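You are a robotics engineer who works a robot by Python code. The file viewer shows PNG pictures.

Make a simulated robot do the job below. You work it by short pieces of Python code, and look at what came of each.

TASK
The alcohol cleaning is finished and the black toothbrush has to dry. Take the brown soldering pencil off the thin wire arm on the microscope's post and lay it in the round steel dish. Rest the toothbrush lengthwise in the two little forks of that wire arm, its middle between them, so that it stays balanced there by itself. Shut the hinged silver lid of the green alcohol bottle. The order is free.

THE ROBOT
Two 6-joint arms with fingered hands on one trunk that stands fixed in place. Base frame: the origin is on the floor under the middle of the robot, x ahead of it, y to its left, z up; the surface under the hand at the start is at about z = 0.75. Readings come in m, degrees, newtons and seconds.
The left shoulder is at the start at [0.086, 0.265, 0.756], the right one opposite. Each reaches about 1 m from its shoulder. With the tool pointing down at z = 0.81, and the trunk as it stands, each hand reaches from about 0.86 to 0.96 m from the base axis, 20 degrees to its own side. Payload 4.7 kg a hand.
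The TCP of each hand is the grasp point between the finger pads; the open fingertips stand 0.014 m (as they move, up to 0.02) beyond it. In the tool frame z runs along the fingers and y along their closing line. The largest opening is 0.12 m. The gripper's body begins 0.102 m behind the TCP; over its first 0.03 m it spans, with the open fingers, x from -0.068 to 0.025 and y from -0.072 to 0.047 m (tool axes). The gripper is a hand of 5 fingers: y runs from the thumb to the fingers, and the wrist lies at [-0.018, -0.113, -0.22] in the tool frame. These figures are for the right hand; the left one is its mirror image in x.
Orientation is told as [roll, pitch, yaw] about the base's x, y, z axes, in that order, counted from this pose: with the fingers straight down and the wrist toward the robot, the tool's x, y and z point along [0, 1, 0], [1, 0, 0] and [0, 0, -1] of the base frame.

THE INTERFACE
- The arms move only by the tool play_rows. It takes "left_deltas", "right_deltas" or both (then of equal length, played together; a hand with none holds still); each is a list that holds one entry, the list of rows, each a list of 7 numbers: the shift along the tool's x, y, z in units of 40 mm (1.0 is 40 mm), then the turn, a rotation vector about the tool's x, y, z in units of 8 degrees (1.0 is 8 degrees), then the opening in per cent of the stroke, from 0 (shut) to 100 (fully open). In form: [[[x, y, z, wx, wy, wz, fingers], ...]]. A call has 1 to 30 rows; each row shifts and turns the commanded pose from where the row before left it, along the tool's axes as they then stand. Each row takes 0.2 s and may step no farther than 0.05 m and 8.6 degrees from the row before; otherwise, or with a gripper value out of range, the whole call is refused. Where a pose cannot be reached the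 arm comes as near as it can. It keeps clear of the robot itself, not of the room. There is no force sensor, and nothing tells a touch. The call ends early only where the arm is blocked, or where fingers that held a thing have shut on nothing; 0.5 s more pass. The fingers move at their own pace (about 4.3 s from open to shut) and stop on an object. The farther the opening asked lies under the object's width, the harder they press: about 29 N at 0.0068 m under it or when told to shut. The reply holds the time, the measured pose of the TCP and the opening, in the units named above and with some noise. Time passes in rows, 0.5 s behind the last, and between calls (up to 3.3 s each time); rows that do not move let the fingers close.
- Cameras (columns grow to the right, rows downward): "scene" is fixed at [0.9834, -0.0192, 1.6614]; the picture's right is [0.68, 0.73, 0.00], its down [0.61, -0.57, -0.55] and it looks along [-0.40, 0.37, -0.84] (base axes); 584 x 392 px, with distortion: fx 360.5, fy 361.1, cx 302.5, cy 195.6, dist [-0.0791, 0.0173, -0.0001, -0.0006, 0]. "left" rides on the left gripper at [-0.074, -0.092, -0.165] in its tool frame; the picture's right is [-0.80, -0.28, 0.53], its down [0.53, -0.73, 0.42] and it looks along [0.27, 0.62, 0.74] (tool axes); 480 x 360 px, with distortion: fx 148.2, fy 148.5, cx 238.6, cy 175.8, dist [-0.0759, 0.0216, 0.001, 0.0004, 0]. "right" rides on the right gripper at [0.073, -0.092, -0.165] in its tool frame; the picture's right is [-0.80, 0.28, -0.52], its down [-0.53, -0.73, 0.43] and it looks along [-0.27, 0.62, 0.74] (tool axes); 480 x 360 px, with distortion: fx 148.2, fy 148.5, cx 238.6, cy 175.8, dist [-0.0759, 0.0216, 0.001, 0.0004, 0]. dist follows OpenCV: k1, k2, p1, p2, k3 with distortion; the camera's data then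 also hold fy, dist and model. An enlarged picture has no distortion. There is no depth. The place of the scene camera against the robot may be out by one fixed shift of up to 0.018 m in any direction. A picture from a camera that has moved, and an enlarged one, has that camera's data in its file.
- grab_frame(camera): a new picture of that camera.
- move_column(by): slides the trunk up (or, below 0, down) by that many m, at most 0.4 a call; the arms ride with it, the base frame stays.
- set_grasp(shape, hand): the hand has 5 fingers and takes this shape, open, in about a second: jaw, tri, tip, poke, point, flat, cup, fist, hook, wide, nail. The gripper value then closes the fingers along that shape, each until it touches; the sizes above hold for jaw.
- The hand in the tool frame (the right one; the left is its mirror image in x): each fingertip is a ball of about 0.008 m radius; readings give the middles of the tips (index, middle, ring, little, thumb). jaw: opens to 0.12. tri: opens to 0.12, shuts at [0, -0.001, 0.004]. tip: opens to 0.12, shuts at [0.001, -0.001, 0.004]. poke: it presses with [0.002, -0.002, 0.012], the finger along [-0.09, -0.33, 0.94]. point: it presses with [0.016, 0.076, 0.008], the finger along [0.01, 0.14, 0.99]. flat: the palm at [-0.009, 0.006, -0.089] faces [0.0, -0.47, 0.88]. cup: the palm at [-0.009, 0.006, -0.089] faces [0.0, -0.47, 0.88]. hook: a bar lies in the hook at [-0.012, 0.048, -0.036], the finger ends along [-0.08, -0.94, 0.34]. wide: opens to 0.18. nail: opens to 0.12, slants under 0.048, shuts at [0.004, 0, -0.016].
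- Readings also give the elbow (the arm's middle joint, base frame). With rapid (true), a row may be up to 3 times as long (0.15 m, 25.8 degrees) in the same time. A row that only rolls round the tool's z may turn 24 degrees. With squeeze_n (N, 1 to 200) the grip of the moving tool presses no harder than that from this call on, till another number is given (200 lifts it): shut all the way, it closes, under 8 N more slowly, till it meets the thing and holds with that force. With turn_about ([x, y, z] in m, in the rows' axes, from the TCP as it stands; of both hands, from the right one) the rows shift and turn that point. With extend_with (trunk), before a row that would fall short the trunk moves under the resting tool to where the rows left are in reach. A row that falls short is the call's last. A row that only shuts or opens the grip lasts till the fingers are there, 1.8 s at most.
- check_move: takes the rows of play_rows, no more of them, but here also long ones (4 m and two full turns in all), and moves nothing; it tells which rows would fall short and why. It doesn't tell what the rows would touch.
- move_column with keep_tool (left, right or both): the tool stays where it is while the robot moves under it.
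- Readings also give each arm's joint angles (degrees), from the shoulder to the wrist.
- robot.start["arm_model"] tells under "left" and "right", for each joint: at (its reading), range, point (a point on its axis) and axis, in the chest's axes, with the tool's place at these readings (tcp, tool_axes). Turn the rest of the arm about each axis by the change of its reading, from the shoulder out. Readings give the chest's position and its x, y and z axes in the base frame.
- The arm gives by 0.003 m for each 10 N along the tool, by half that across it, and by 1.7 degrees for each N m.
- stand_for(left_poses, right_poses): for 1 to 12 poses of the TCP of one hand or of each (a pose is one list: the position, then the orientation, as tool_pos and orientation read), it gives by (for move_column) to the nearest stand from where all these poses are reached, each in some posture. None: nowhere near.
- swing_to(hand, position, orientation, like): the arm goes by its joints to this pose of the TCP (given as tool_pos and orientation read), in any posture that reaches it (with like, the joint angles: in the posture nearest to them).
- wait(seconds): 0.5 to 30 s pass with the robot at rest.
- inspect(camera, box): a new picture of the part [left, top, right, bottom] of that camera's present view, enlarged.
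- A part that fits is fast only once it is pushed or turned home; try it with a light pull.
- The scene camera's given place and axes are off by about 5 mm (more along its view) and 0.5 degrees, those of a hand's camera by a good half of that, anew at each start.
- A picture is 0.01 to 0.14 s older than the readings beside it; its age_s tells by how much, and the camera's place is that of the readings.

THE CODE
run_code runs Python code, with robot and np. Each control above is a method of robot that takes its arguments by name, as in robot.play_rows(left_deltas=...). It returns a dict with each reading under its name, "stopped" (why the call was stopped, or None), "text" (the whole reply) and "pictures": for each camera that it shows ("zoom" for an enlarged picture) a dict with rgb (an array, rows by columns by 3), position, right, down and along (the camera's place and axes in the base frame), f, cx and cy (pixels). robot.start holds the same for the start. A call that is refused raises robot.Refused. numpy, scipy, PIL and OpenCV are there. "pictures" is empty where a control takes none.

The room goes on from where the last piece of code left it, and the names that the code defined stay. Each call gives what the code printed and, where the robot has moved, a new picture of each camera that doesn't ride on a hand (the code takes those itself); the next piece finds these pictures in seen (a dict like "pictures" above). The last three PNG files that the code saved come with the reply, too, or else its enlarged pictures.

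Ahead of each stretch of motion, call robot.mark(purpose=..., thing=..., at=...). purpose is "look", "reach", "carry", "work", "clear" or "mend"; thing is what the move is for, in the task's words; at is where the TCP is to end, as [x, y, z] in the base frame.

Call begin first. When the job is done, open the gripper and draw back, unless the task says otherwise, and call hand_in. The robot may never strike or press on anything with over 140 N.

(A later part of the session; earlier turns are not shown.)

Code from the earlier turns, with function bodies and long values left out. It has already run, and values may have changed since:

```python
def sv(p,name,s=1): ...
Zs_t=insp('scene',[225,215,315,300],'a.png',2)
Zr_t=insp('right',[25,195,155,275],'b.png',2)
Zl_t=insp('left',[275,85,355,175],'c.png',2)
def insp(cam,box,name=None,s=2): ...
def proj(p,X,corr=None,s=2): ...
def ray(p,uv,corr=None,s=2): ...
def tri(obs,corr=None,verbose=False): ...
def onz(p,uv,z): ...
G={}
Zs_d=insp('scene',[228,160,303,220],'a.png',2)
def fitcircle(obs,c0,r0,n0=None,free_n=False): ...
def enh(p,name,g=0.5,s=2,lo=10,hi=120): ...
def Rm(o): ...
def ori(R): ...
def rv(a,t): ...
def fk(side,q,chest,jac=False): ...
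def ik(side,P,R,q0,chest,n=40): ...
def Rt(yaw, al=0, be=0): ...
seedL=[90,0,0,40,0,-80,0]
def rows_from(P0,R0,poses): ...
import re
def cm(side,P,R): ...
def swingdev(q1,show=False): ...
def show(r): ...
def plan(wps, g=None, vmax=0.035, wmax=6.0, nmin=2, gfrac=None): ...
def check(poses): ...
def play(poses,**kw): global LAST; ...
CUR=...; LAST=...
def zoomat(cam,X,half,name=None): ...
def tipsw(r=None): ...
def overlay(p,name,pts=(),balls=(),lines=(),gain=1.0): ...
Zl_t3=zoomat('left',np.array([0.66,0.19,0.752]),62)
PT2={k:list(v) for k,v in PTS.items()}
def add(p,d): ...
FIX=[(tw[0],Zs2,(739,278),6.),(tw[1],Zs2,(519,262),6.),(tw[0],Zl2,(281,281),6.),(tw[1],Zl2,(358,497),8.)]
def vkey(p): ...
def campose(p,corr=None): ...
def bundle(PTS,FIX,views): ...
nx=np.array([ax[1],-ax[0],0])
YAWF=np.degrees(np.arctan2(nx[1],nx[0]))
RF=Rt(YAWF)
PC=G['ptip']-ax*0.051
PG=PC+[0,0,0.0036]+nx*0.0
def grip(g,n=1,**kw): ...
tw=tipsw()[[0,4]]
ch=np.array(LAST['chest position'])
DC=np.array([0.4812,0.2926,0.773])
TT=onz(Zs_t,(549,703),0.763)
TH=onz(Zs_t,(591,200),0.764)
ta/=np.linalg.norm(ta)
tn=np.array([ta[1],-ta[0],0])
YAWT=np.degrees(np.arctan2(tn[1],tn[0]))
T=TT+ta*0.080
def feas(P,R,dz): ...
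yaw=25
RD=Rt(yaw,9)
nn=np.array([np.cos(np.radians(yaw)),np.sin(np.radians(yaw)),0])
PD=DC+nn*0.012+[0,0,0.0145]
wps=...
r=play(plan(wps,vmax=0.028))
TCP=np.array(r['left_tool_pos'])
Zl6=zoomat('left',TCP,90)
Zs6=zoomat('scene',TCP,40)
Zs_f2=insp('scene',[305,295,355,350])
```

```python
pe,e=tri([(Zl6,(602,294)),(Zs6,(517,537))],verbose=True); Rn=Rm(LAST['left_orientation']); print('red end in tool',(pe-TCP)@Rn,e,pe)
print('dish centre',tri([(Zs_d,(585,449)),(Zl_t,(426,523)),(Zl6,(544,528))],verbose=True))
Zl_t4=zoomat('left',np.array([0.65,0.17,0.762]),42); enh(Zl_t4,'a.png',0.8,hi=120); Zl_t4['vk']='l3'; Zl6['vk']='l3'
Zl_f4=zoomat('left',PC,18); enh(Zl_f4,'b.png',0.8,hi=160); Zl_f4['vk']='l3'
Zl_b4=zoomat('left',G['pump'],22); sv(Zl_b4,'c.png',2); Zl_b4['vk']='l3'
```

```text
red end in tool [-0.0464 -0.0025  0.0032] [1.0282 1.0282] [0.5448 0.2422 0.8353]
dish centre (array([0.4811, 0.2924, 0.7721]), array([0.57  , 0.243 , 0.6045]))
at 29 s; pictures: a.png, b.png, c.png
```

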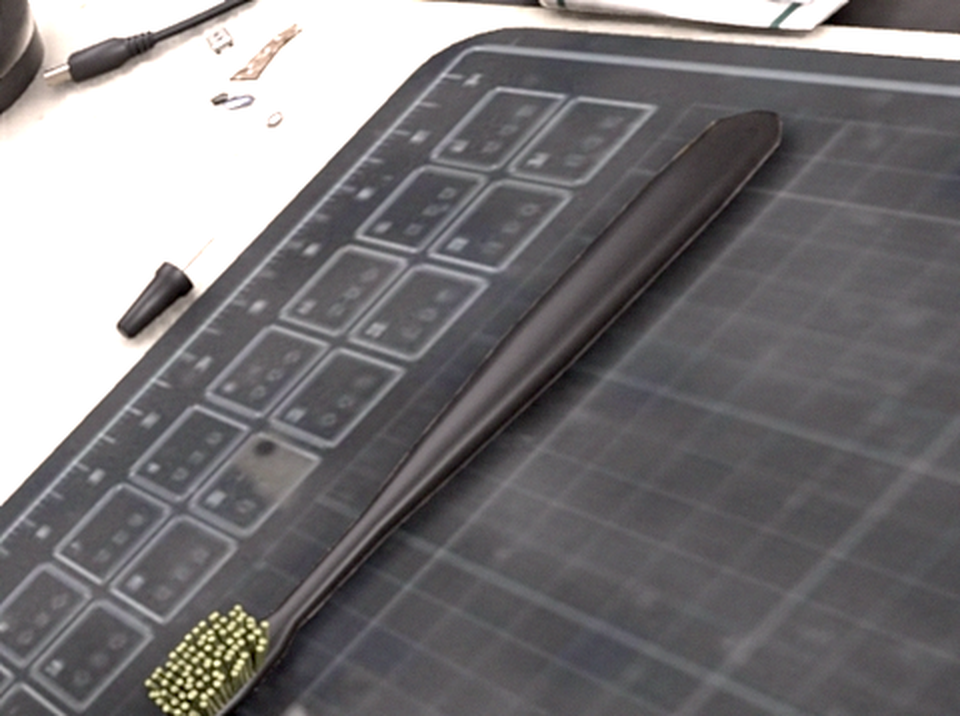

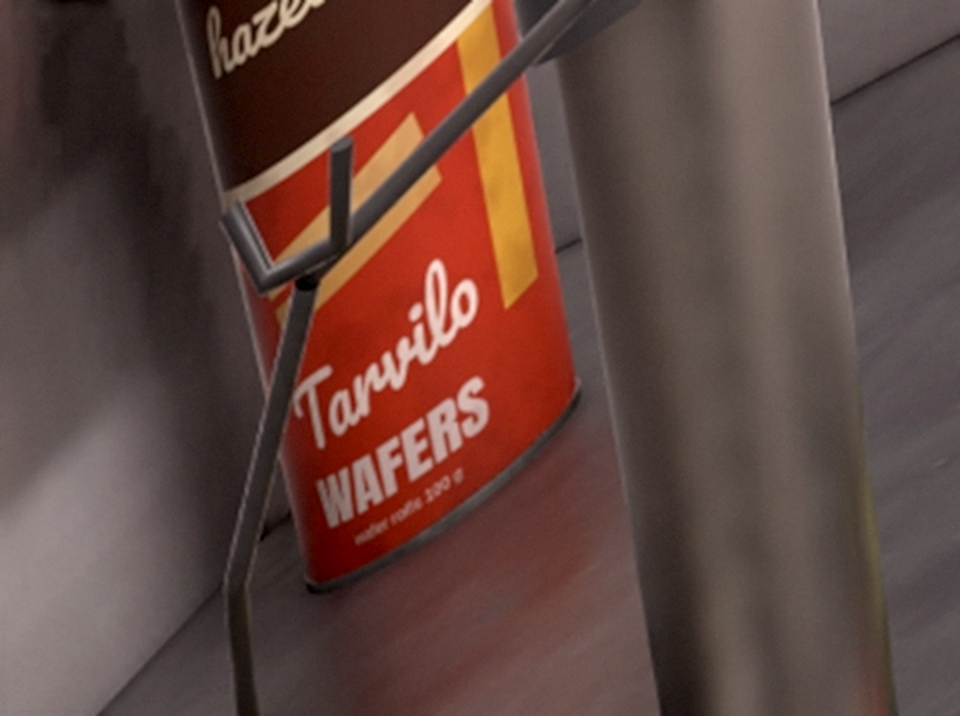

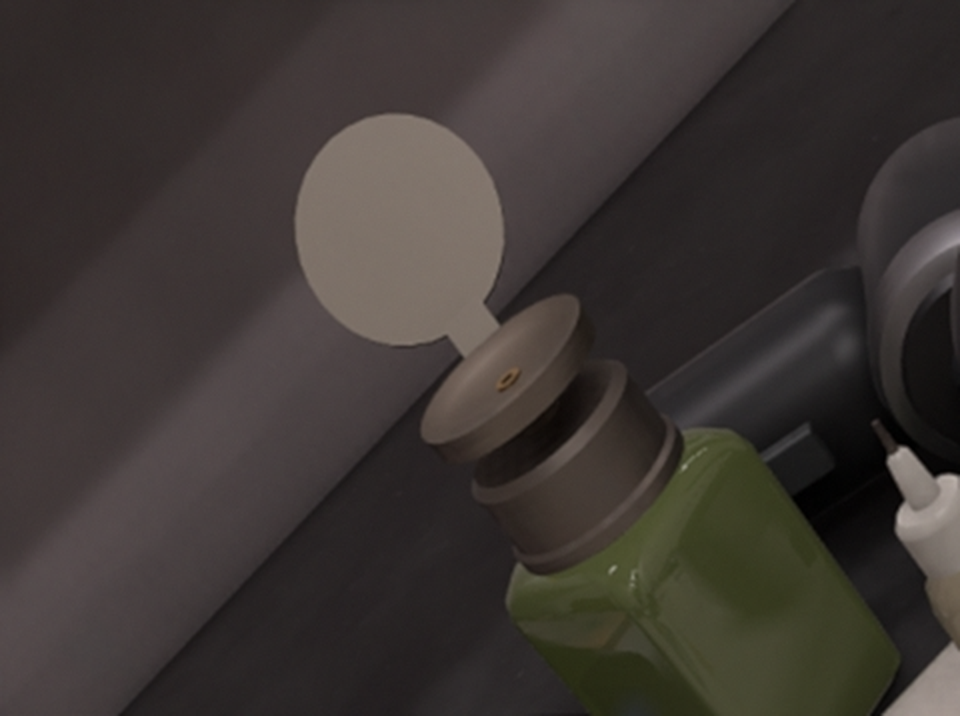

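```python
add(Zl_t4,{'dot':(266,449),'nut':(275,119)}); add(Zl6,{'spot':(749,304),'ant':(588,114),'dish':(544,528)})
add(Zs_d,{'dish':(585,449)}); add(Zl_t,{'dish':(426,523)})
add(Zl_f4,{'f1_far':(232,212),'f1_near':(342,143)}); add(Zl_b4,{'pump':(508,379),'flux':(876,422)})
PD=DC+nn*0.011; PD[2]=0.7858
r=play(plan([(PD+[0.006,-0.002,0.028],RD),(PD,RD)],vmax=0.011))
Zs7=zoomat('scene',PD,36); overlay(Zs7,'a.png',[DC],gain=1.3)
Zl7=zoomat('left',PD,45); overlay(Zl7,'b.png',[DC],gain=1.3)
```

```text
t 31.6 stopped None pos [0.4902, 0.2976, 0.7893] ori [-0.4, -9.1, 25.4] w 0.0022 
 tips [[-0.0012, 0.0096, 0.0052], [0.0103, -0.0029, -0.0696], [0.0296, -0.005, -0.0784], [0.0441, -0.0073, -0.085], [-0.0008, -0.0109, 0.0035]] 
 q [6.4, -2.0, 0.0, 142.4, -21.1, -104.1, 13.2] chest [0.0023, -0.0, 1.1499]
 cmd [0.4912 0.2972 0.7858] [ 0. -9. 25.] 0.0
at 32 s; pictures: scene, a.png, b.png
```

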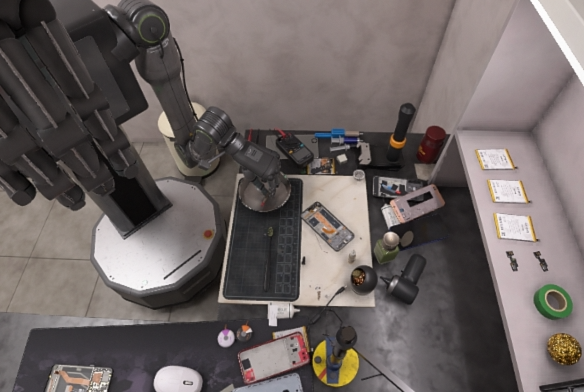

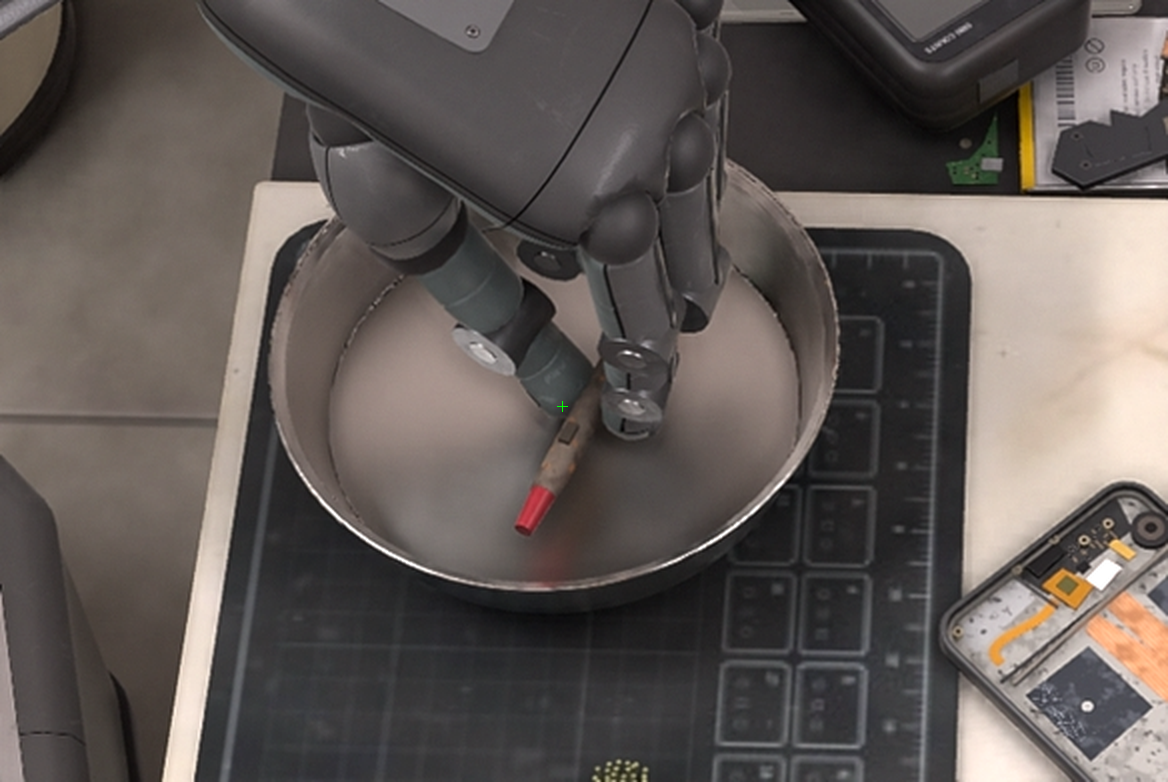

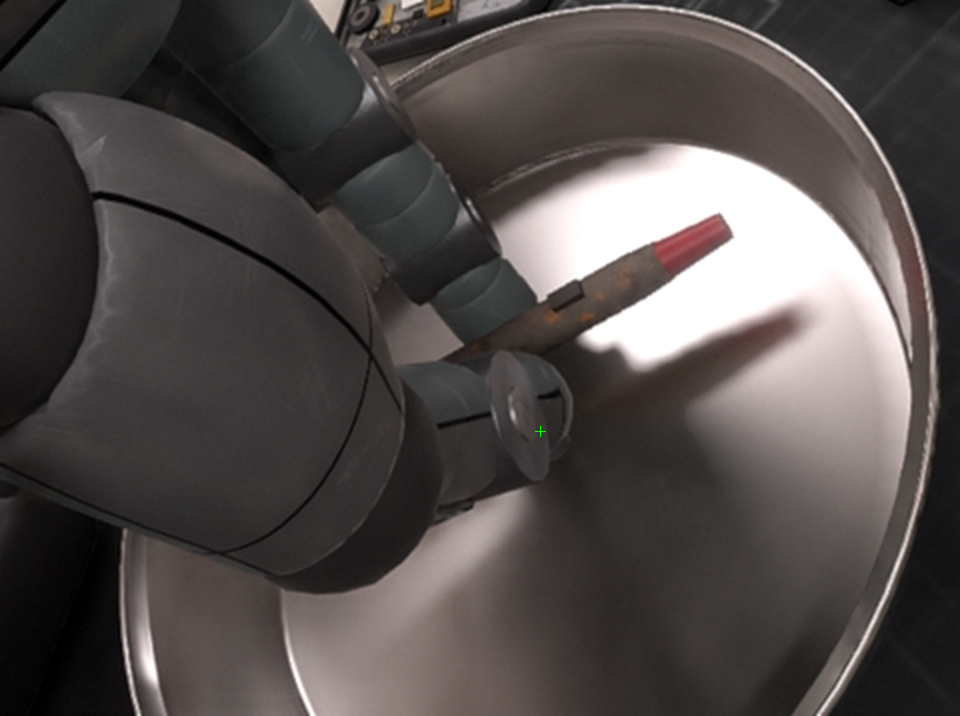

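```python
pe,e=tri([(Zl7,(726,226)),(Zs7,(523,530))],verbose=True); print(pe,e)
o,d=ray(Zl7,(806,313)); t=np.linalg.lstsq(d[:2,None],(pe-o)[:2],rcond=None)[0][0]; print('mirror',o+t*d,'floor',(pe[2]+(o+t*d)[2])/2)
robot.mark(purpose='clear',thing='brown soldering pencil',at=[float(x) for x in PD+[0.03,-0.01,0.055]])
P1=PD+[0,0,0.0035]
r=play([(PD+[0,0,0.002],RD,3.),(P1,RD,6.),(P1,RD,8.),(P1,RD,10.),(P1,RD,12.),(P1,RD,15.),(P1,RD,18.)])
Zs8=zoomat('scene',PD,36); overlay(Zs8,'a.png',[DC],gain=1.3)
Zl8=zoomat('left',PD,45); overlay(Zl8,'b.png',[DC],gain=1.3)
```

```text
[0.5102 0.255  0.7847] [1.223 1.223]
mirror [0.511  0.2539 0.7489] floor 0.7667823657054464
t 34.1 stopped None pos [0.4927, 0.2966, 0.7923] ori [-0.4, -9.0, 25.4] w 0.0268 
 tips [[0.0003, 0.0203, 0.0051], [0.0116, -0.0061, -0.0577], [0.0286, -0.009, -0.0667], [0.043, -0.0097, -0.0751], [-0.0004, -0.0238, 0.0044]] 
 q [6.9, -1.9, 0.0, 142.6, -21.2, -104.8, 13.2] chest [0.0028, 0.0001, 1.1499]
 cmd [0.4912 0.2972 0.7893] [-0. -9. 25.] 18.0
at 34 s; pictures: scene, a.png, b.png
```

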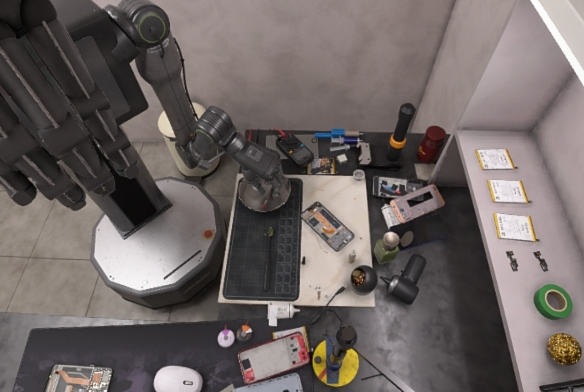

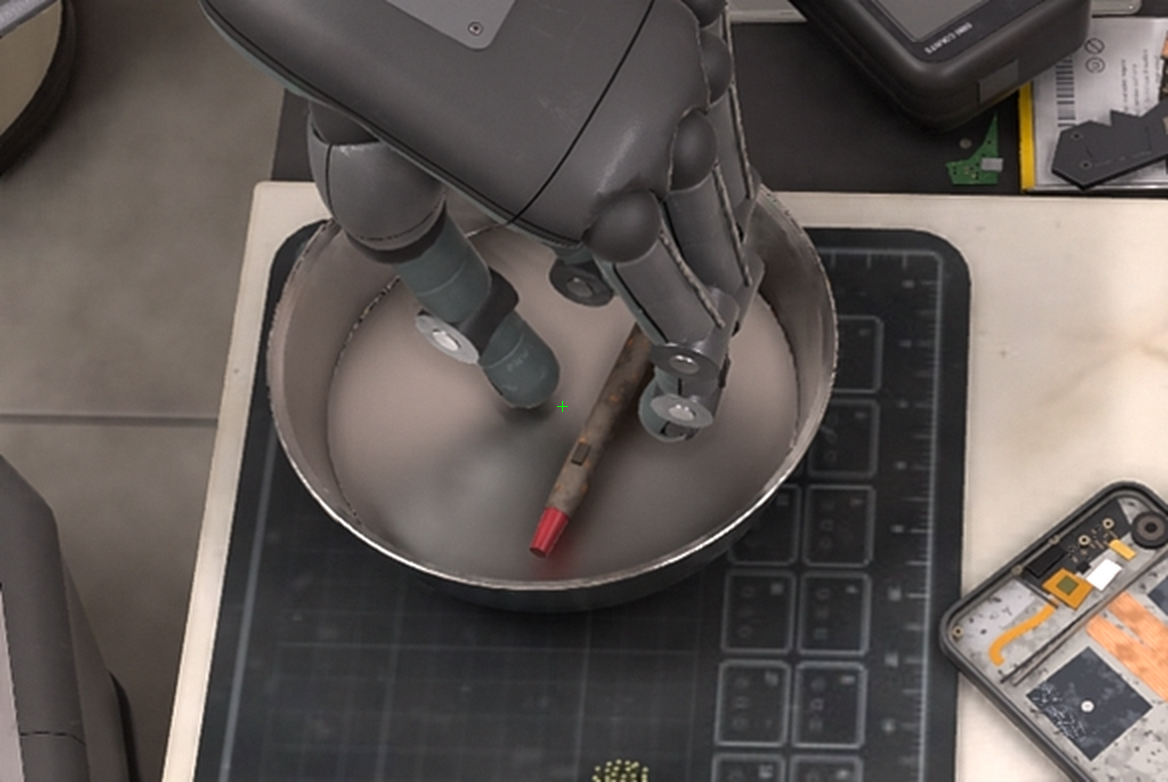

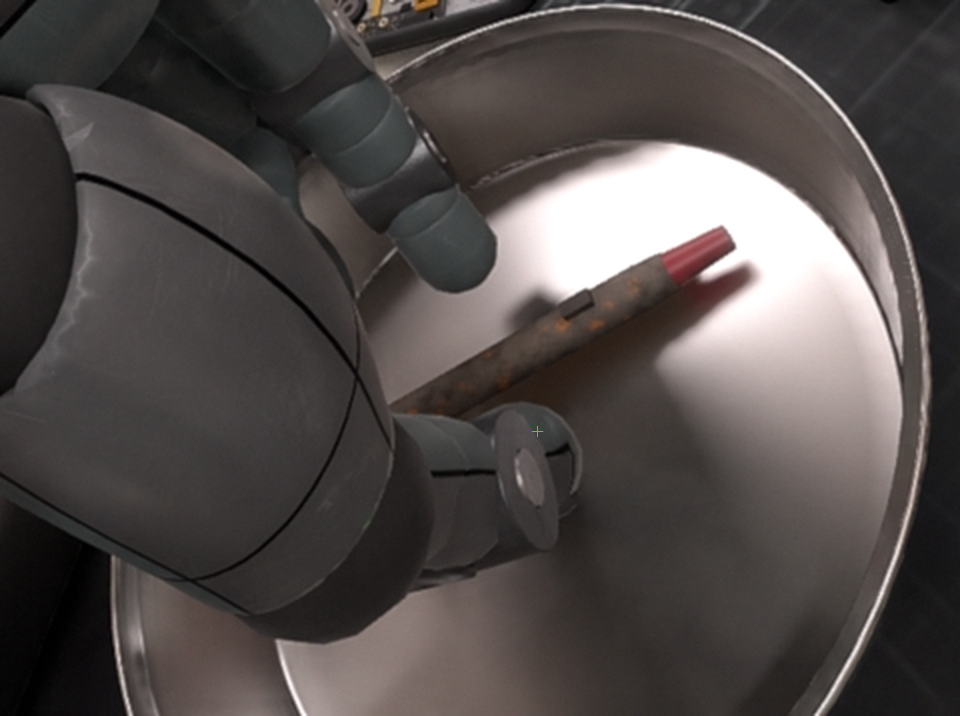

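```python
CORR=bundle(PT2,FIX,['l0','l1','l2','l3'])
for c,v in CORR.items(): print(c,v[:3]*1000,np.degrees(v[3:]))
for k,o in PT2.items():
    G[k],e=tri(o,verbose=True); print(k,G[k],e.round(1))
print('red end lying',tri([(Zl8,(729,238)),(Zs8,(539,551))],verbose=True))
print('thumb',tri([(Zl8,(530,452)),(Zs8,(526,376))],verbose=True),'index',tri([(Zl8,(452,248)),(Zs8,(671,409))],verbose=True),tipsw()[[4,0]])
TT=onz(Zs_t,(549,703),0.763); TH=onz(Zs_t,(591,200),0.764); ta=(TH-TT); ta[2]=0; ta/=np.linalg.norm(ta); tn=np.array([ta[1],-ta[0],0]); YAWT=np.degrees(np.arctan2(tn[1],tn[0])); print(TT,TH,YAWT)
# rectified strips on the mat plane for each view
import cv2
zm=(G['dot'][2]+G['spot'][2])/2
ss=np.arange(-0.01,0.2,0.0002); nn_=np.arange(-0.02,0.02,0.0002)
X=np.array([TT[0],TT[1],zm])+ss[None,:,None]*ta+nn_[:,None,None]*tn
strips=[]
for p in (Zs_t,Zr_t,Zl_t3,Zl_t4):
    u=proj(p,X,s=1).astype(np.float32); im=cv2.remap(np.asarray(p['rgb']).astype(np.uint8),u[...,0],u[...,1],cv2.INTER_CUBIC)
    im=np.clip((im.astype(float)-10)*2.5,0,255); im[::50,::10]=(0,255,0); im[::10,50::100]=(255,0,0); strips.append(im)
    o,_=campose(p); v=o-(TT+ta*0.08); print('view slope n/z',v@tn/v[2],'a/z',v@ta/v[2])
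sv({'rgb':np.vstack(strips)},'a.png')
```

```text
cost 19.843128722713075
scene [-7.2108 -4.6862 11.7261] [-0.5683  0.0085  0.3752]
right [-0.9292 -1.8825 -5.2591] [-0.1271 -0.1122  0.2112]
left [ 0.6203  0.6623 -1.4817] [ 0.0149 -0.1444 -0.0457]
l0 [ 2.0275 -2.451   0.1494] [-0.155   0.0978  0.1159]
l1 [-0.0429  0.4677  0.0897] [-0.0595  0.0026  0.0316]
l2 [ 0.3054 -0.2063 -0.0306] [ 0.0448  0.0221 -0.0061]
l3 [-0.3561 -0.0362 -0.1062] [ 0.0189 -0.0447 -0.0367]
pump [0.8376 0.4061 0.8467] [0.3 0.  0.2 0.3 0.3]
ptip [0.8465 0.1689 0.9252] [0.1 0.2 0.1 0.2]
pend [0.9105 0.0966 0.9255] [0.6 0.7 0.1 0.2 0.4]
chip [0.763  0.394  0.7594] [0.1 0.1]
ttail [0.6991 0.1079 0.7607] [0.4 0.2 0.3]
bolt1 [0.9041 0.1406 0.7755] [0.5 0.4 0.2]
bolt2 [0.9039 0.0895 0.7706] [0.2 0.4 0.3 0.1]
bolt3 [0.9514 0.09   0.7756] [0.5 0.2 0.4]
ncap [0.6963 0.2435 0.763 ] [0.1 0.2 0.1]
dot [0.6456 0.2114 0.7603] [0.3 0.2 0.  0.1 0.2]
spot [0.5743 0.2107 0.7607] [0.4 0.1 0.4 0.1 0.2]
ant [0.7295 0.2968 0.7594] [0.1 0.4 0.2 0.6]
flux [0.7891 0.3259 0.8284] [0.2 0.2 0.1]
f1_far [0.8668 0.1567 0.9265] [0.1 0.1 0.  0.2 0.1]
f1_near [0.8571 0.1473 0.9264] [0.2 0.3 0.1]
f2_far [0.8997 0.1192 0.9268] [0.6 0.1 0.2 0.4]
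f2_near [0.8896 0.1101 0.9267] [0.2 0.2 0.1]
button [0.8915 0.1187 0.9307] [0.1 0.  0.1 0. ]
posttop [0.9329 0.113  1.0812] [0.3 0.3]
corner [0.9129 0.2804 0.7591] [0.7 0.1 0.6]
tabR [0.8587 0.4128 0.8555] [0.3 0.3 0.2]
tabL [0.8542 0.4205 0.8563] [0.5 0.2 0.4]
nut [0.7643 0.1998 0.7598] [0.4 0.4 0.5 0.2]
dish [0.4807 0.2922 0.7723] [0.2 0.2 0.1]
red end lying (array([0.5129, 0.257 , 0.7761]), array([0.2458, 0.2458]))
thumb (array([0.4732, 0.2867, 0.7841]), array([0.3786, 0.3786])) index (array([0.5107, 0.3061, 0.7901]), array([0.0501, 0.0501])) [[0.4723 0.2864 0.7842]
 [0.5114 0.3058 0.7904]]
[0.6995 0.1079 0.763 ] [0.5915 0.2158 0.764 ] 45.058538023203035
view slope n/z 0.11554453945292285 a/z -0.4046776902962536
view slope n/z -0.19496262423822167 a/z -0.11082366110233503
view slope n/z 0.1414364523273391 a/z -0.6477395799895644
view slope n/z -0.5920197464352551 a/z 0.6064164869867534
at 34 s; pictures: a.png
```

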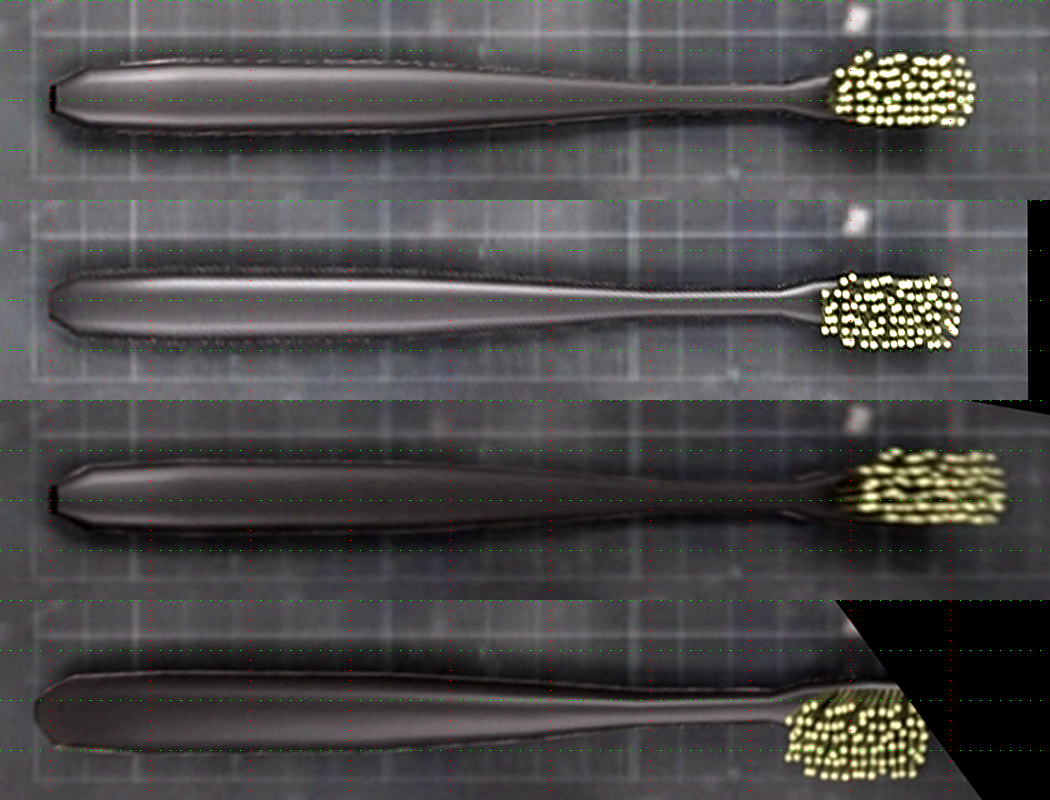

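```python
SG=0.079
T=TT+ta*SG-tn*0.0003; T[2]=zm; print(T)
RT=Rt(42,-8,-15)
W1=np.array([0.535,0.27,0.85]); RW1=Rt(28,6,-6)
p1=plan([(CUR['P']+[0.006,-0.002,0.03],RD),(W1,RW1)],g=45,vmax=0.018)
save=dict(CUR); CUR.update(P=W1,R=RW1,g=100.)
preT=T+[0,0.003,0.038]
p2=plan([(np.array([0.60,0.21,0.838]),Rt(35,-1,-13)),(preT,RT)],g=23,nmin=17,gfrac=0.95); CUR.update(save)
print(check(p1+p2)[1])
print(check(p1+p2+[(T+[0,0,-0.008],RT,23.)])[1])
assert check(p1+p2)[0]
robot.mark(purpose='clear',thing='brown soldering pencil',at=[float(x) for x in W1])
r=play(p1)
robot.mark(purpose='reach',thing='black toothbrush',at=[float(x) for x in T])
r=robot.set_grasp(shape='nail',hand='left'); LAST=r; CUR['g']=100.; show(r)
r=play(p2,squeeze_n=200)
tw=tipsw()[[0,4]]; print((tw-T)@np.array([ta,tn,[0,0,1]]).T)
Zs9=zoomat('scene',T+[0,0,0.03],40); overlay(Zs9,'a.png',[T,G['dot']],tw,gain=1.8)
Zl9=zoomat('left',T+[0,0,0.03],55); overlay(Zl9,'b.png',[T,G['dot'],G['nut'],G['ttail']],tw,gain=1.8)
```

```text
[0.6434 0.1635 0.7605]
left hand would fall short: row 5 (row 5: joint 3, 5 at its end (1 is at the shoulder); short by 0.016 m and 2.0 degrees; another posture of the arm reaches the last pose; with extend_with the robot looks for a place from which the rows are in reach)
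left fingertips at the last pose, as now bent (base frame): [[0.659, 0.178, 0.79], [0.628, 0.186, 0.85], [0.613, 0.199, 0.855], [0.602, 0.211, 0.86], [0.626, 0.15, 0.797]]
left hand would fall short: row 5, 25 (row 5: joint 3, 5 at its end (1 is at the shoulder); short by 0.016 m and 2.0 degrees; another posture of the arm reaches the last pose; with extend_with the robot looks for a place from which the rows are in reach)
left fingertips at the last pose, as now bent (base frame): [[0.659, 0.175, 0.744], [0.628, 0.183, 0.804], [0.613, 0.196, 0.809], [0.602, 0.208, 0.814], [0.626, 0.147, 0.751]]
Traceback (most recent call last):
  File "code37", line 12, in <module>
    assert check(p1+p2)[0]
           ~~~~~~~~~~~~^^^
AssertionError
at 34 s; pictures: scene
```

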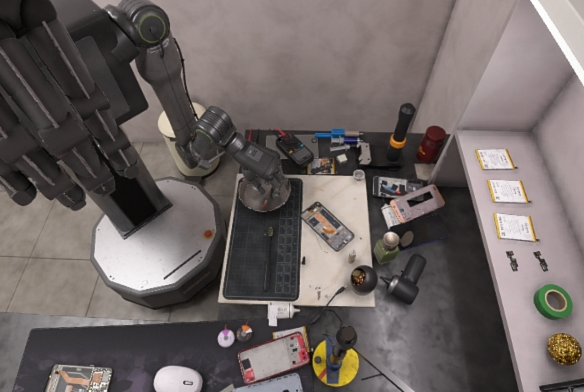

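```python
ch=np.array([0.005,0.001,1.1495])
def qs(poses):
    q=np.array(LAST['left_joint angles']); out=[]
    for P,R,g in poses:
        q,e=ik('left',np.array(P),R,q,ch); out.append(np.r_[q[[0,1,3,5]],e].round(0))
    return np.array(out)
W1=np.array([0.555,0.275,0.845]); RW1=Rt(27,6,-2)
p1=plan([(CUR['P']+[0.008,-0.001,0.025],RD),(W1,RW1)],g=35,vmax=0.018)
print(check(p1)[1].split('\n')[0]); print(qs(p1))
for yaw,al,be in ((42,-8,-15),(42,-9,-15),(40,-8,-15),(38,-8,-15),(38,-7,-15),(35,-6,-15),(35,-5,-15),(45,-10,-15),(45,-11,-15),(40,-9,-10),(40,-8,-20),(40,-7,-20)):
    RT=Rt(yaw,al,be)
    save=dict(CUR); CUR.update(P=W1,R=RW1,g=100.)
    p2=plan([(np.array([0.61,0.215,0.83]),Rt(34,-2,be*0.75)),(preT,RT)],g=23,nmin=17,gfrac=0.95); CUR.update(save)
    print(yaw,al,be,check(p1+p2+[(T+[0,0,z],RT,23.) for z in (0.025,0.01,0,-0.005)])[1].split('\n')[0][:150])
```

```text
left hand would fall short: row 6 (row 6: joint 5 at its end (1 is at the shoulder); short by 0.009 m and 1.0 degrees; the last pose is in reach with the trunk moved by 0.05 m; with extend_with the robot looks for a place from which the rows are in reach)
[[   7.   -2.  143. -105.    0.]
 [   9.   -1.  143. -108.    0.]
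 [  11.   -0.  143. -111.    0.]
 [  14.    1.  142. -114.    0.]
 [  17.    2.  141. -115.    6.]
 [  20.    2.  138. -115.   13.]
 [  21.    2.  136. -115.   13.]
 [  22.    2.  136. -115.   13.]]
42 -8 -15 left hand would fall short: row 6 (row 6: joint 5 at its end (1 is at the shoulder); short by 0.009 m and 1.0 degrees; another posture of the arm reac
42 -9 -15 left hand would fall short: row 6 (row 6: joint 5 at its end (1 is at the shoulder); short by 0.009 m and 1.0 degrees; another posture of the arm reac
40 -8 -15 left hand would fall short: row 6 (row 6: joint 5 at its end (1 is at the shoulder); short by 0.009 m and 1.0 degrees; another posture of the arm reac
38 -8 -15 left hand would fall short: row 6 (row 6: joint 5 at its end (1 is at the shoulder); short by 0.009 m and 1.0 degrees; another posture of the arm reac
38 -7 -15 left hand would fall short: row 6 (row 6: joint 5 at its end (1 is at the shoulder); short by 0.009 m and 1.0 degrees; another posture of the arm reac
35 -6 -15 left hand would fall short: row 6 (row 6: joint 5 at its end (1 is at the shoulder); short by 0.009 m and 1.0 degrees; another posture of the arm reac
35 -5 -15 left hand would fall short: row 6 (row 6: joint 5 at its end (1 is at the shoulder); short by 0.009 m and 1.0 degrees; another posture of the arm reac
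45 -10 -15 left hand would fall short: row 6 (row 6: joint 5 at its end (1 is at the shoulder); short by 0.009 m and 1.0 degrees; another posture of the arm reac
45 -11 -15 left hand would fall short: row 6 (row 6: joint 5 at its end (1 is at the shoulder); short by 0.009 m and 1.0 degrees; another posture of the arm reac
40 -9 -10 left hand would fall short: row 6 (row 6: joint 5 at its end (1 is at the shoulder); short by 0.009 m and 1.0 degrees; another posture of the arm reac
40 -8 -20 left hand would fall short: row 6 (row 6: joint 5 at its end (1 is at the shoulder); short by 0.009 m and 1.0 degrees; another posture of the arm reac
40 -7 -20 left hand would fall short: row 6 (row 6: joint 5 at its end (1 is at the shoulder); short by 0.009 m and 1.0 degrees; another posture of the arm reac
at 34 s; pictures: scene
```

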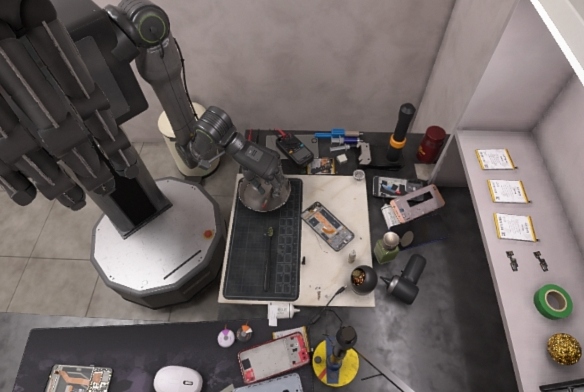

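```python
W1=np.array([0.56,0.26,0.842]); RW1=Rt(27,9,-4)
p1=plan([(CUR['P']+[0.008,-0.001,0.027],RD),(W1,RW1)],g=35,vmax=0.018)
print(check(p1)[1].split('\n')[0]); print(qs(p1))
for yaw,al,be in ((42,-8,-15),(42,-9,-15),(40,-8,-15),(38,-8,-15),(38,-7,-15),(35,-6,-15),(35,-5,-15),(45,-10,-15),(45,-11,-15),(40,-9,-10),(40,-8,-20),(40,-7,-20)):
    RT=Rt(yaw,al,be)
    save=dict(CUR); CUR.update(P=W1,R=RW1,g=100.)
    p2=plan([(np.array([0.605,0.21,0.83]),Rt(32,1,be*0.75)),(preT,RT)],g=23,nmin=17,gfrac=0.95); CUR.update(save)
    print(yaw,al,be,check(p1+p2+[(T+[0,0,z],RT,23.) for z in (0.025,0.01,0,-0.005)])[1].split('\n')[0][:150])
```

```text
every row is in reach
[[   7.   -2.  142. -105.    0.]
 [   8.   -1.  143. -107.    0.]
 [  11.   -0.  143. -110.    0.]
 [  13.    0.  143. -112.    0.]
 [  15.    0.  142. -113.    0.]
 [  17.   -0.  141. -113.    0.]
 [  18.   -2.  138. -112.    0.]
 [  19.   -3.  137. -111.    0.]
 [  20.   -3.  136. -111.    0.]]
42 -8 -15 every row is in reach
42 -9 -15 every row is in reach
40 -8 -15 every row is in reach
38 -8 -15 every row is in reach
38 -7 -15 every row is in reach
35 -6 -15 every row is in reach
35 -5 -15 every row is in reach
45 -10 -15 every row is in reach
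45 -11 -15 every row is in reach
40 -9 -10 every row is in reach
40 -8 -20 every row is in reach
40 -7 -20 every row is in reach
at 34 s; pictures: scene
```

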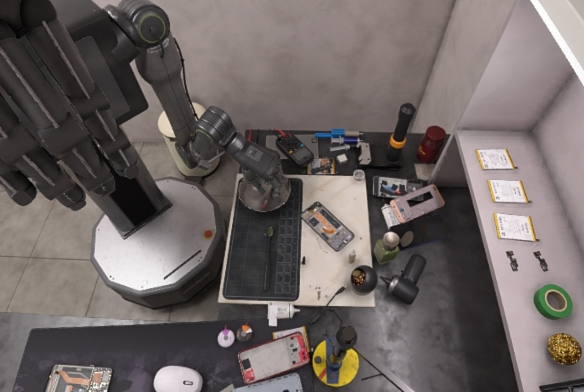

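```python
RT=Rt(41,-8,-14)
robot.mark(purpose='clear',thing='brown soldering pencil',at=[float(x) for x in W1])
r=play(p1)
robot.mark(purpose='reach',thing='black toothbrush',at=[float(x) for x in T])
r=robot.set_grasp(shape='nail',hand='left'); LAST=r; CUR['g']=100.; show(r)
p2=plan([(np.array([0.605,0.21,0.83]),Rt(32,1,-11)),(preT,RT)],g=23,nmin=17,gfrac=0.95)
r=play(p2)
tw=tipsw()[[0,4]]; print((tw-T)@np.array([ta,tn,[0,0,1]]).T)
Zs9=zoomat('scene',T+[0,0,0.03],40); overlay(Zs9,'a.png',[T,G['dot']],tw,gain=1.8)
Zl9=zoomat('left',T+[0,0,0.03],55); overlay(Zl9,'b.png',[T,G['dot'],G['nut'],G['ttail']],tw,gain=1.8)
```

```text
t 36.4 stopped None pos [0.5606, 0.2598, 0.8416] ori [-3.9, -8.9, 26.7] w 0.0405 
 tips [[0.0, 0.029, 0.0052], [0.0094, -0.0038, -0.0552], [0.0286, -0.009, -0.0667], [0.0426, -0.0103, -0.073], [-0.0002, -0.0304, 0.0035]] 
 q [20.1, -3.2, 0.0, 136.3, -23.9, -110.7, 16.2] chest [0.0039, 0.0016, 1.1509]
 cmd [0.56  0.26  0.842] [-4. -9. 27.] 35.0
t 37.3 stopped None pos [0.561, 0.2596, 0.8413] ori [-3.9, -9.0, 26.7] w 0.1167 
 tips [[0.0004, 0.0688, 0.0024], [0.0094, -0.0038, -0.0552], [0.0286, -0.009, -0.0667], [0.0426, -0.0103, -0.073], [-0.0002, -0.0679, 0.0034]] 
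 q [20.1, -3.2, 0.0, 136.3, -23.9, -110.6, 16.2] chest [0.0039, 0.0016, 1.1509]
 cmd [0.56  0.26  0.842] [-4. -9. 27.] 100.0
t 41.3 stopped None pos [0.6438, 0.167, 0.7993] ori [-14.2, 7.9, 40.7] w 0.028 
 tips [[-0.0034, 0.0217, -0.0155], [0.0099, -0.0046, -0.0559], [0.0303, -0.0094, -0.066], [0.0439, -0.0095, -0.0741], [-0.0026, -0.0246, -0.0163]] 
 q [29.2, -6.9, 0.0, 113.1, -20.5, -110.6, 44.4] chest [0.0043, 0.0013, 1.1509]
 cmd [0.6434 0.1665 0.7985] [-14.   8.  41.] 23.0
[[ 0.0009  0.0264  0.0515]
 [ 0.0053 -0.0192  0.0584]]
at 41 s; pictures: scene, a.png, b.png
```

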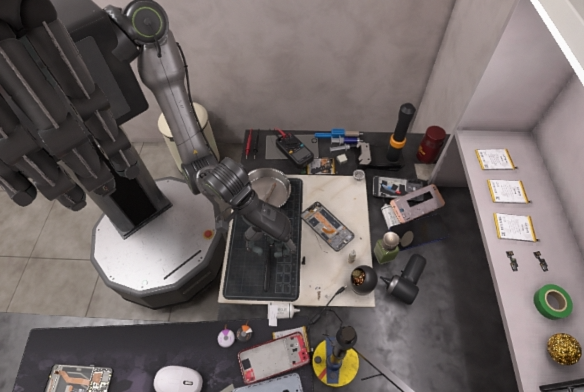

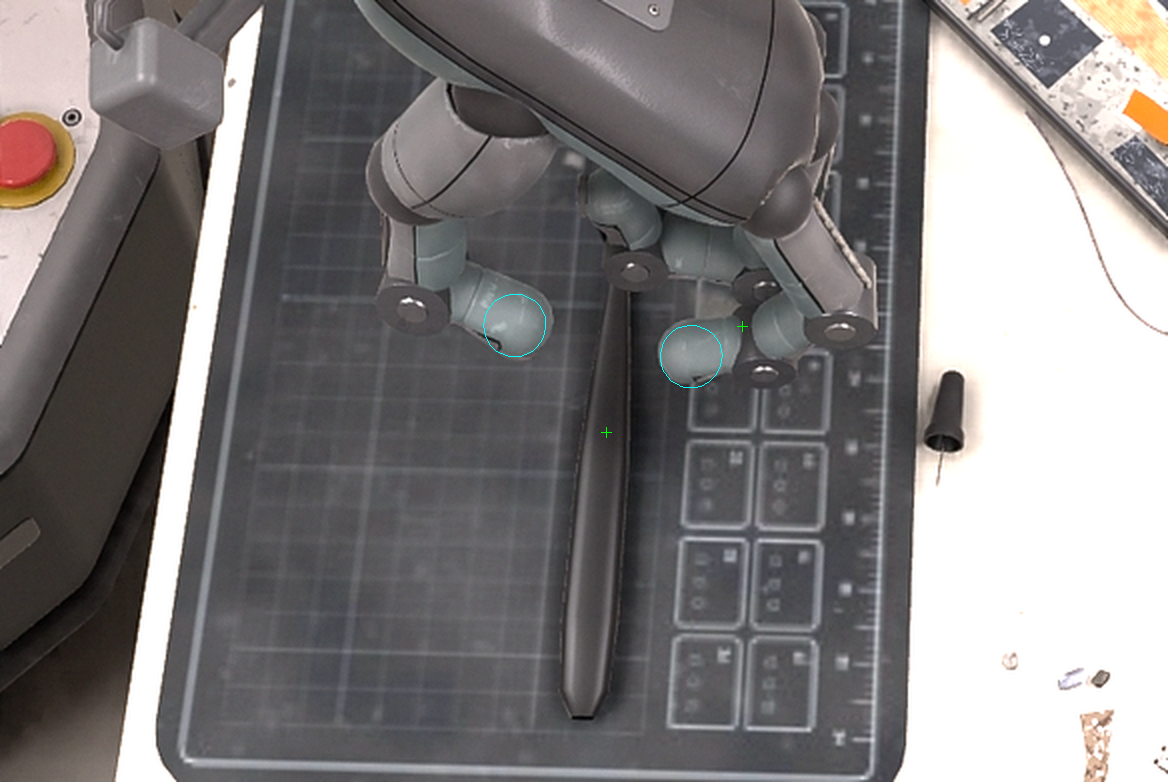

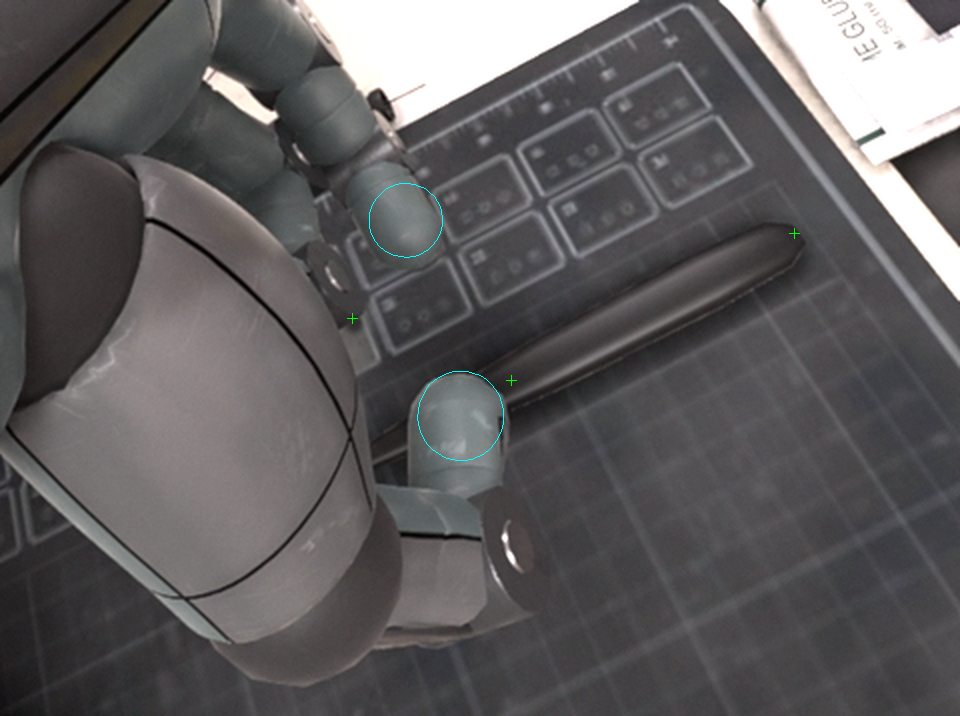

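```python
TCP=np.array(LAST['left_tool_pos']); Rn=Rm(LAST['left_orientation'])
for n,a,b in (('mid DIP',(634,270),(335,279)),('thumb IP',(407,310),(515,545)),('thumb tip',(518,322),(460,420)),('index tip',(691,353),(406,228)),('idx DIP',(765,374),(392,148))):
    X,e=tri([(Zs9,a),(Zl9,b)],verbose=True); print(n,(X-TCP)@Rn,e)
def feas2(R,dz):
    P=T+[0,0,0.009]-R@np.array([-0.003,-0.001,-0.016])-[0,0,dz]-tn*0.002
    return check([(P+[0.02,0.02,0.0],R,23.),(P+[0.005,0.005,0.0],R,23.),(P,R,23.),(P+[0,0,0.01],R,23.)])[0],P
for dz in (0,-0.05,-0.1,-0.14):
    for be in (-8,-15,-22,-30):
        s=f'dz{dz} be{be}:'
        for al in (0,-2):
            best=None
            for yaw in (45,41,37,33,29,25,21,17):
                ok,P=feas2(Rt(yaw,al,be),dz)
                if ok: best=yaw;break
            s+=f'  al{al} yaw {best}'+(str(ik('left',P,Rt(best,al,be),seedL,ch)[0][[0,1,5]].round(1)) if best else '')
        print(s)
Zl10=zoomat('left',tw.mean(0),30); overlay(Zl10,'a.png',balls=tw,gain=2.2)
Zs10=zoomat('scene',tw.mean(0),22); overlay(Zs10,'b.png',balls=tw,gain=2.0)
Zr10=zoomat('right',tw.mean(0),18); overlay(Zr10,'c.png',balls=tw,gain=2.0)
```

```text
mid DIP [ 0.0055  0.0035 -0.0357] [0.3202 0.3202]
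thumb IP [-0.0085 -0.0521 -0.0237] [0.0335 0.0335]
thumb tip [-0.0009 -0.0243 -0.0148] [0.5385 0.5385]
index tip [-0.0017  0.0214 -0.0139] [0.4413 0.4413]
idx DIP [-0.0056  0.0413 -0.0158] [0.0028 0.0028]
dz0 be-8:  al0 yaw 21[ 22.6  -8.9 -95.9]  al-2 yaw 25[ 23.7  -9.2 -98.3]
dz0 be-15:  al0 yaw 25[ 20.6  -7.7 -93.6]  al-2 yaw 29[ 21.6  -8.2 -95.8]
dz0 be-22:  al0 yaw 29[ 18.3  -7.  -89.9]  al-2 yaw 33[ 19.1  -7.8 -92.1]
dz0 be-30:  al0 yaw 33[ 15.2  -6.5 -84.3]  al-2 yaw 37[ 15.8  -7.7 -86.3]
dz-0.05 be-8:  al0 yaw 29[  27.5  -10.5 -104.2]  al-2 yaw 33[  28.7  -10.5 -106.7]
dz-0.05 be-15:  al0 yaw 33[  25.4   -9.8 -101.8]  al-2 yaw 37[  26.4  -10.1 -104.2]
dz-0.05 be-22:  al0 yaw 33[ 22.9  -7.7 -98.4]  al-2 yaw 37[  23.8   -8.4 -100.5]
dz-0.05 be-30:  al0 yaw 37[ 19.6  -7.6 -92.9]  al-2 yaw 41[ 20.4  -8.7 -94.8]
dz-0.1 be-8:  al0 yaw 37[  33.5  -11.4 -112.3]  al-2 yaw 41[  34.7  -11.2 -114.9]
dz-0.1 be-15:  al0 yaw 41[  31.3  -11.3 -109.9]  al-2 yaw 45[  32.4  -11.3 -112.3]
dz-0.1 be-22:  al0 yaw 41[  28.5   -9.9 -106.5]  al-2 yaw 45[  29.5  -10.4 -108.6]
dz-0.1 be-30:  al0 yaw 41[  25.1   -8.4 -101.5]  al-2 yaw 45[  25.9   -9.4 -103.3]
dz-0.14 be-8:  al0 yaw None  al-2 yaw None
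dz-0.14 be-15:  al0 yaw None  al-2 yaw None
dz-0.14 be-22:  al0 yaw 45[  33.7  -10.1 -113. ]  al-2 yaw 21[  34.2    3.4 -114.4]
dz-0.14 be-30:  al0 yaw 45[  30.2   -9.  -108.1]  al-2 yaw 45[  31.    -7.6 -110.4]
at 41 s; pictures: scene, a.png, b.png, c.png
```

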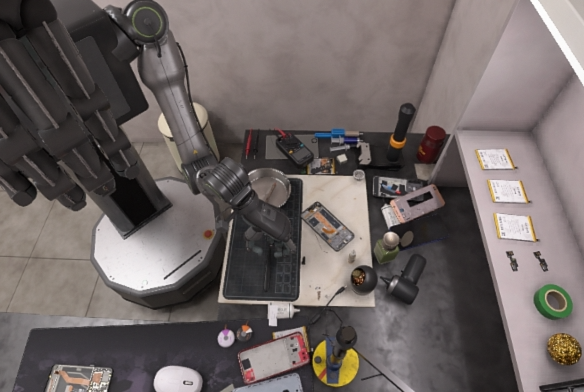

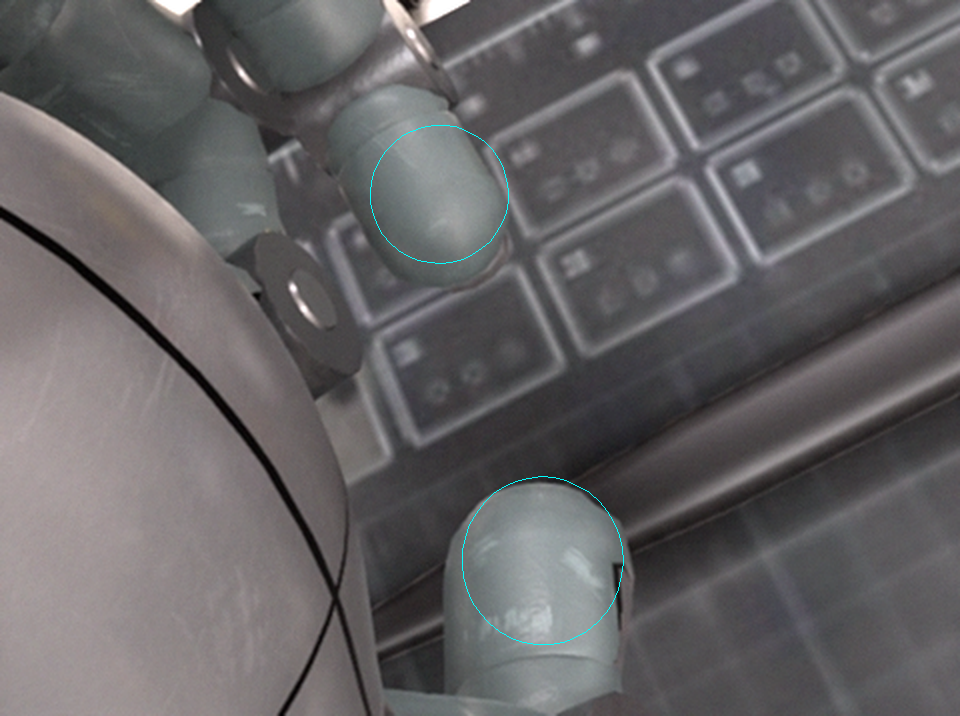

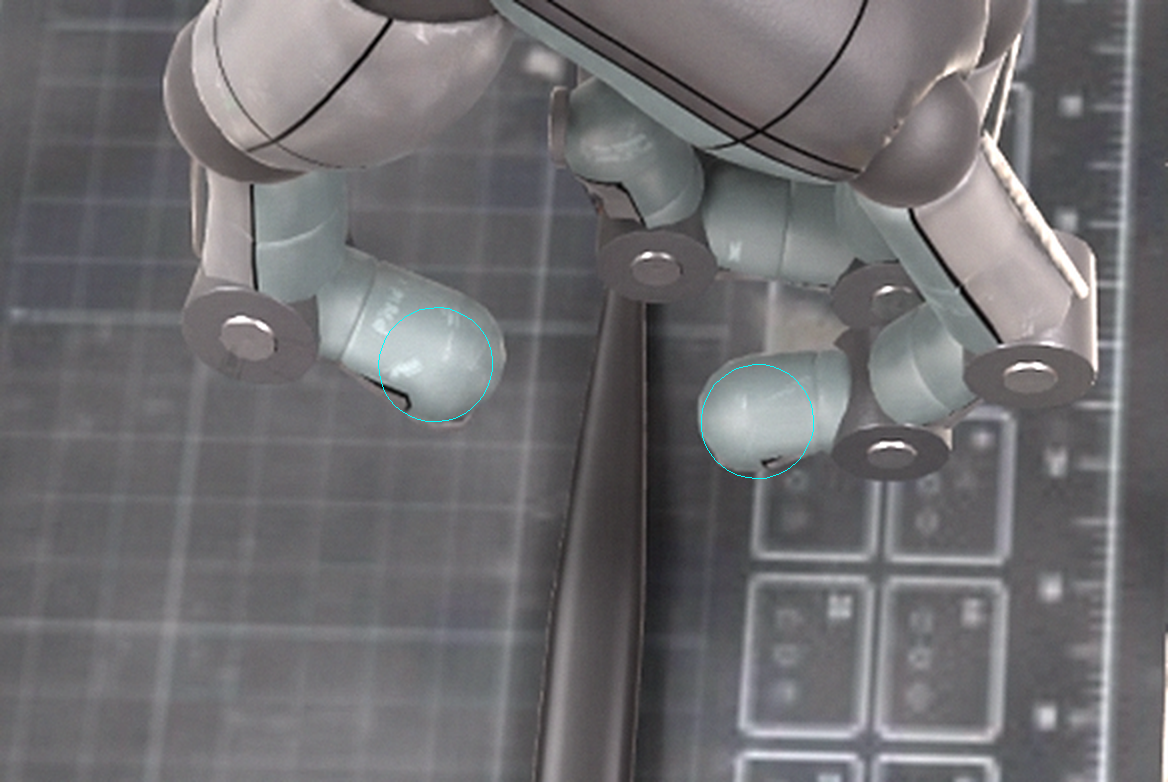

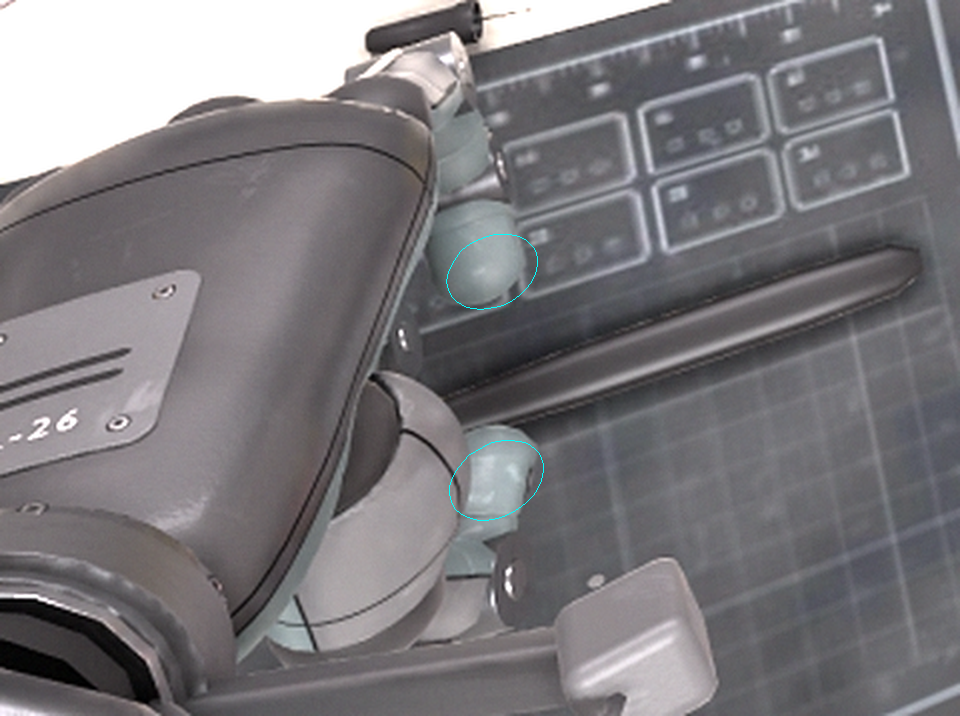

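```python
r=robot.move_column(by=-0.036); LAST=r; CUR['P']=CUR['P']+[0,0,-0.036]; show(r)
MID=np.array([-0.002,-0.0012,-0.0155])
def poseT(R,h): return T+[0,0,h]-R@MID
for yaw,al,be in ((37,-1,-16),(35,-1,-16),(33,-1,-16),(31,-1,-16),(29,-1,-16),(33,0,-16),(31,0,-16),(29,0,-16)):
    R=Rt(yaw,al,be)
    print(yaw,al,be,[check([(poseT(R,0.015),R,23.),(poseT(R,0.007)+[0,-m,0],R,23.)])[0] for m in (0,0.003,0.006)])
```

```text
t 42.5 stopped None pos [0.6429, 0.1652, 0.7625] ori [-14.3, 7.7, 40.8] w 0.0281 
 tips [[-0.0027, 0.0222, -0.0152], [0.0099, -0.0046, -0.0559], [0.0303, -0.0094, -0.066], [0.0431, -0.0096, -0.0742], [-0.002, -0.0236, -0.0175]] 
 q [29.3, -6.9, 0.0, 113.2, -20.6, -110.7, 44.3] chest [0.0037, -0.0007, 1.1133]
 cmd [0.6434 0.1665 0.7625] [-14.   8.  41.] 23.0
37 -1 -16 [False, False, False]
35 -1 -16 [False, False, False]
33 -1 -16 [True, True, False]
31 -1 -16 [True, True, True]
29 -1 -16 [True, True, True]
33 0 -16 [False, False, False]
31 0 -16 [True, True, False]
29 0 -16 [True, True, True]
at 42 s; pictures: scene
```

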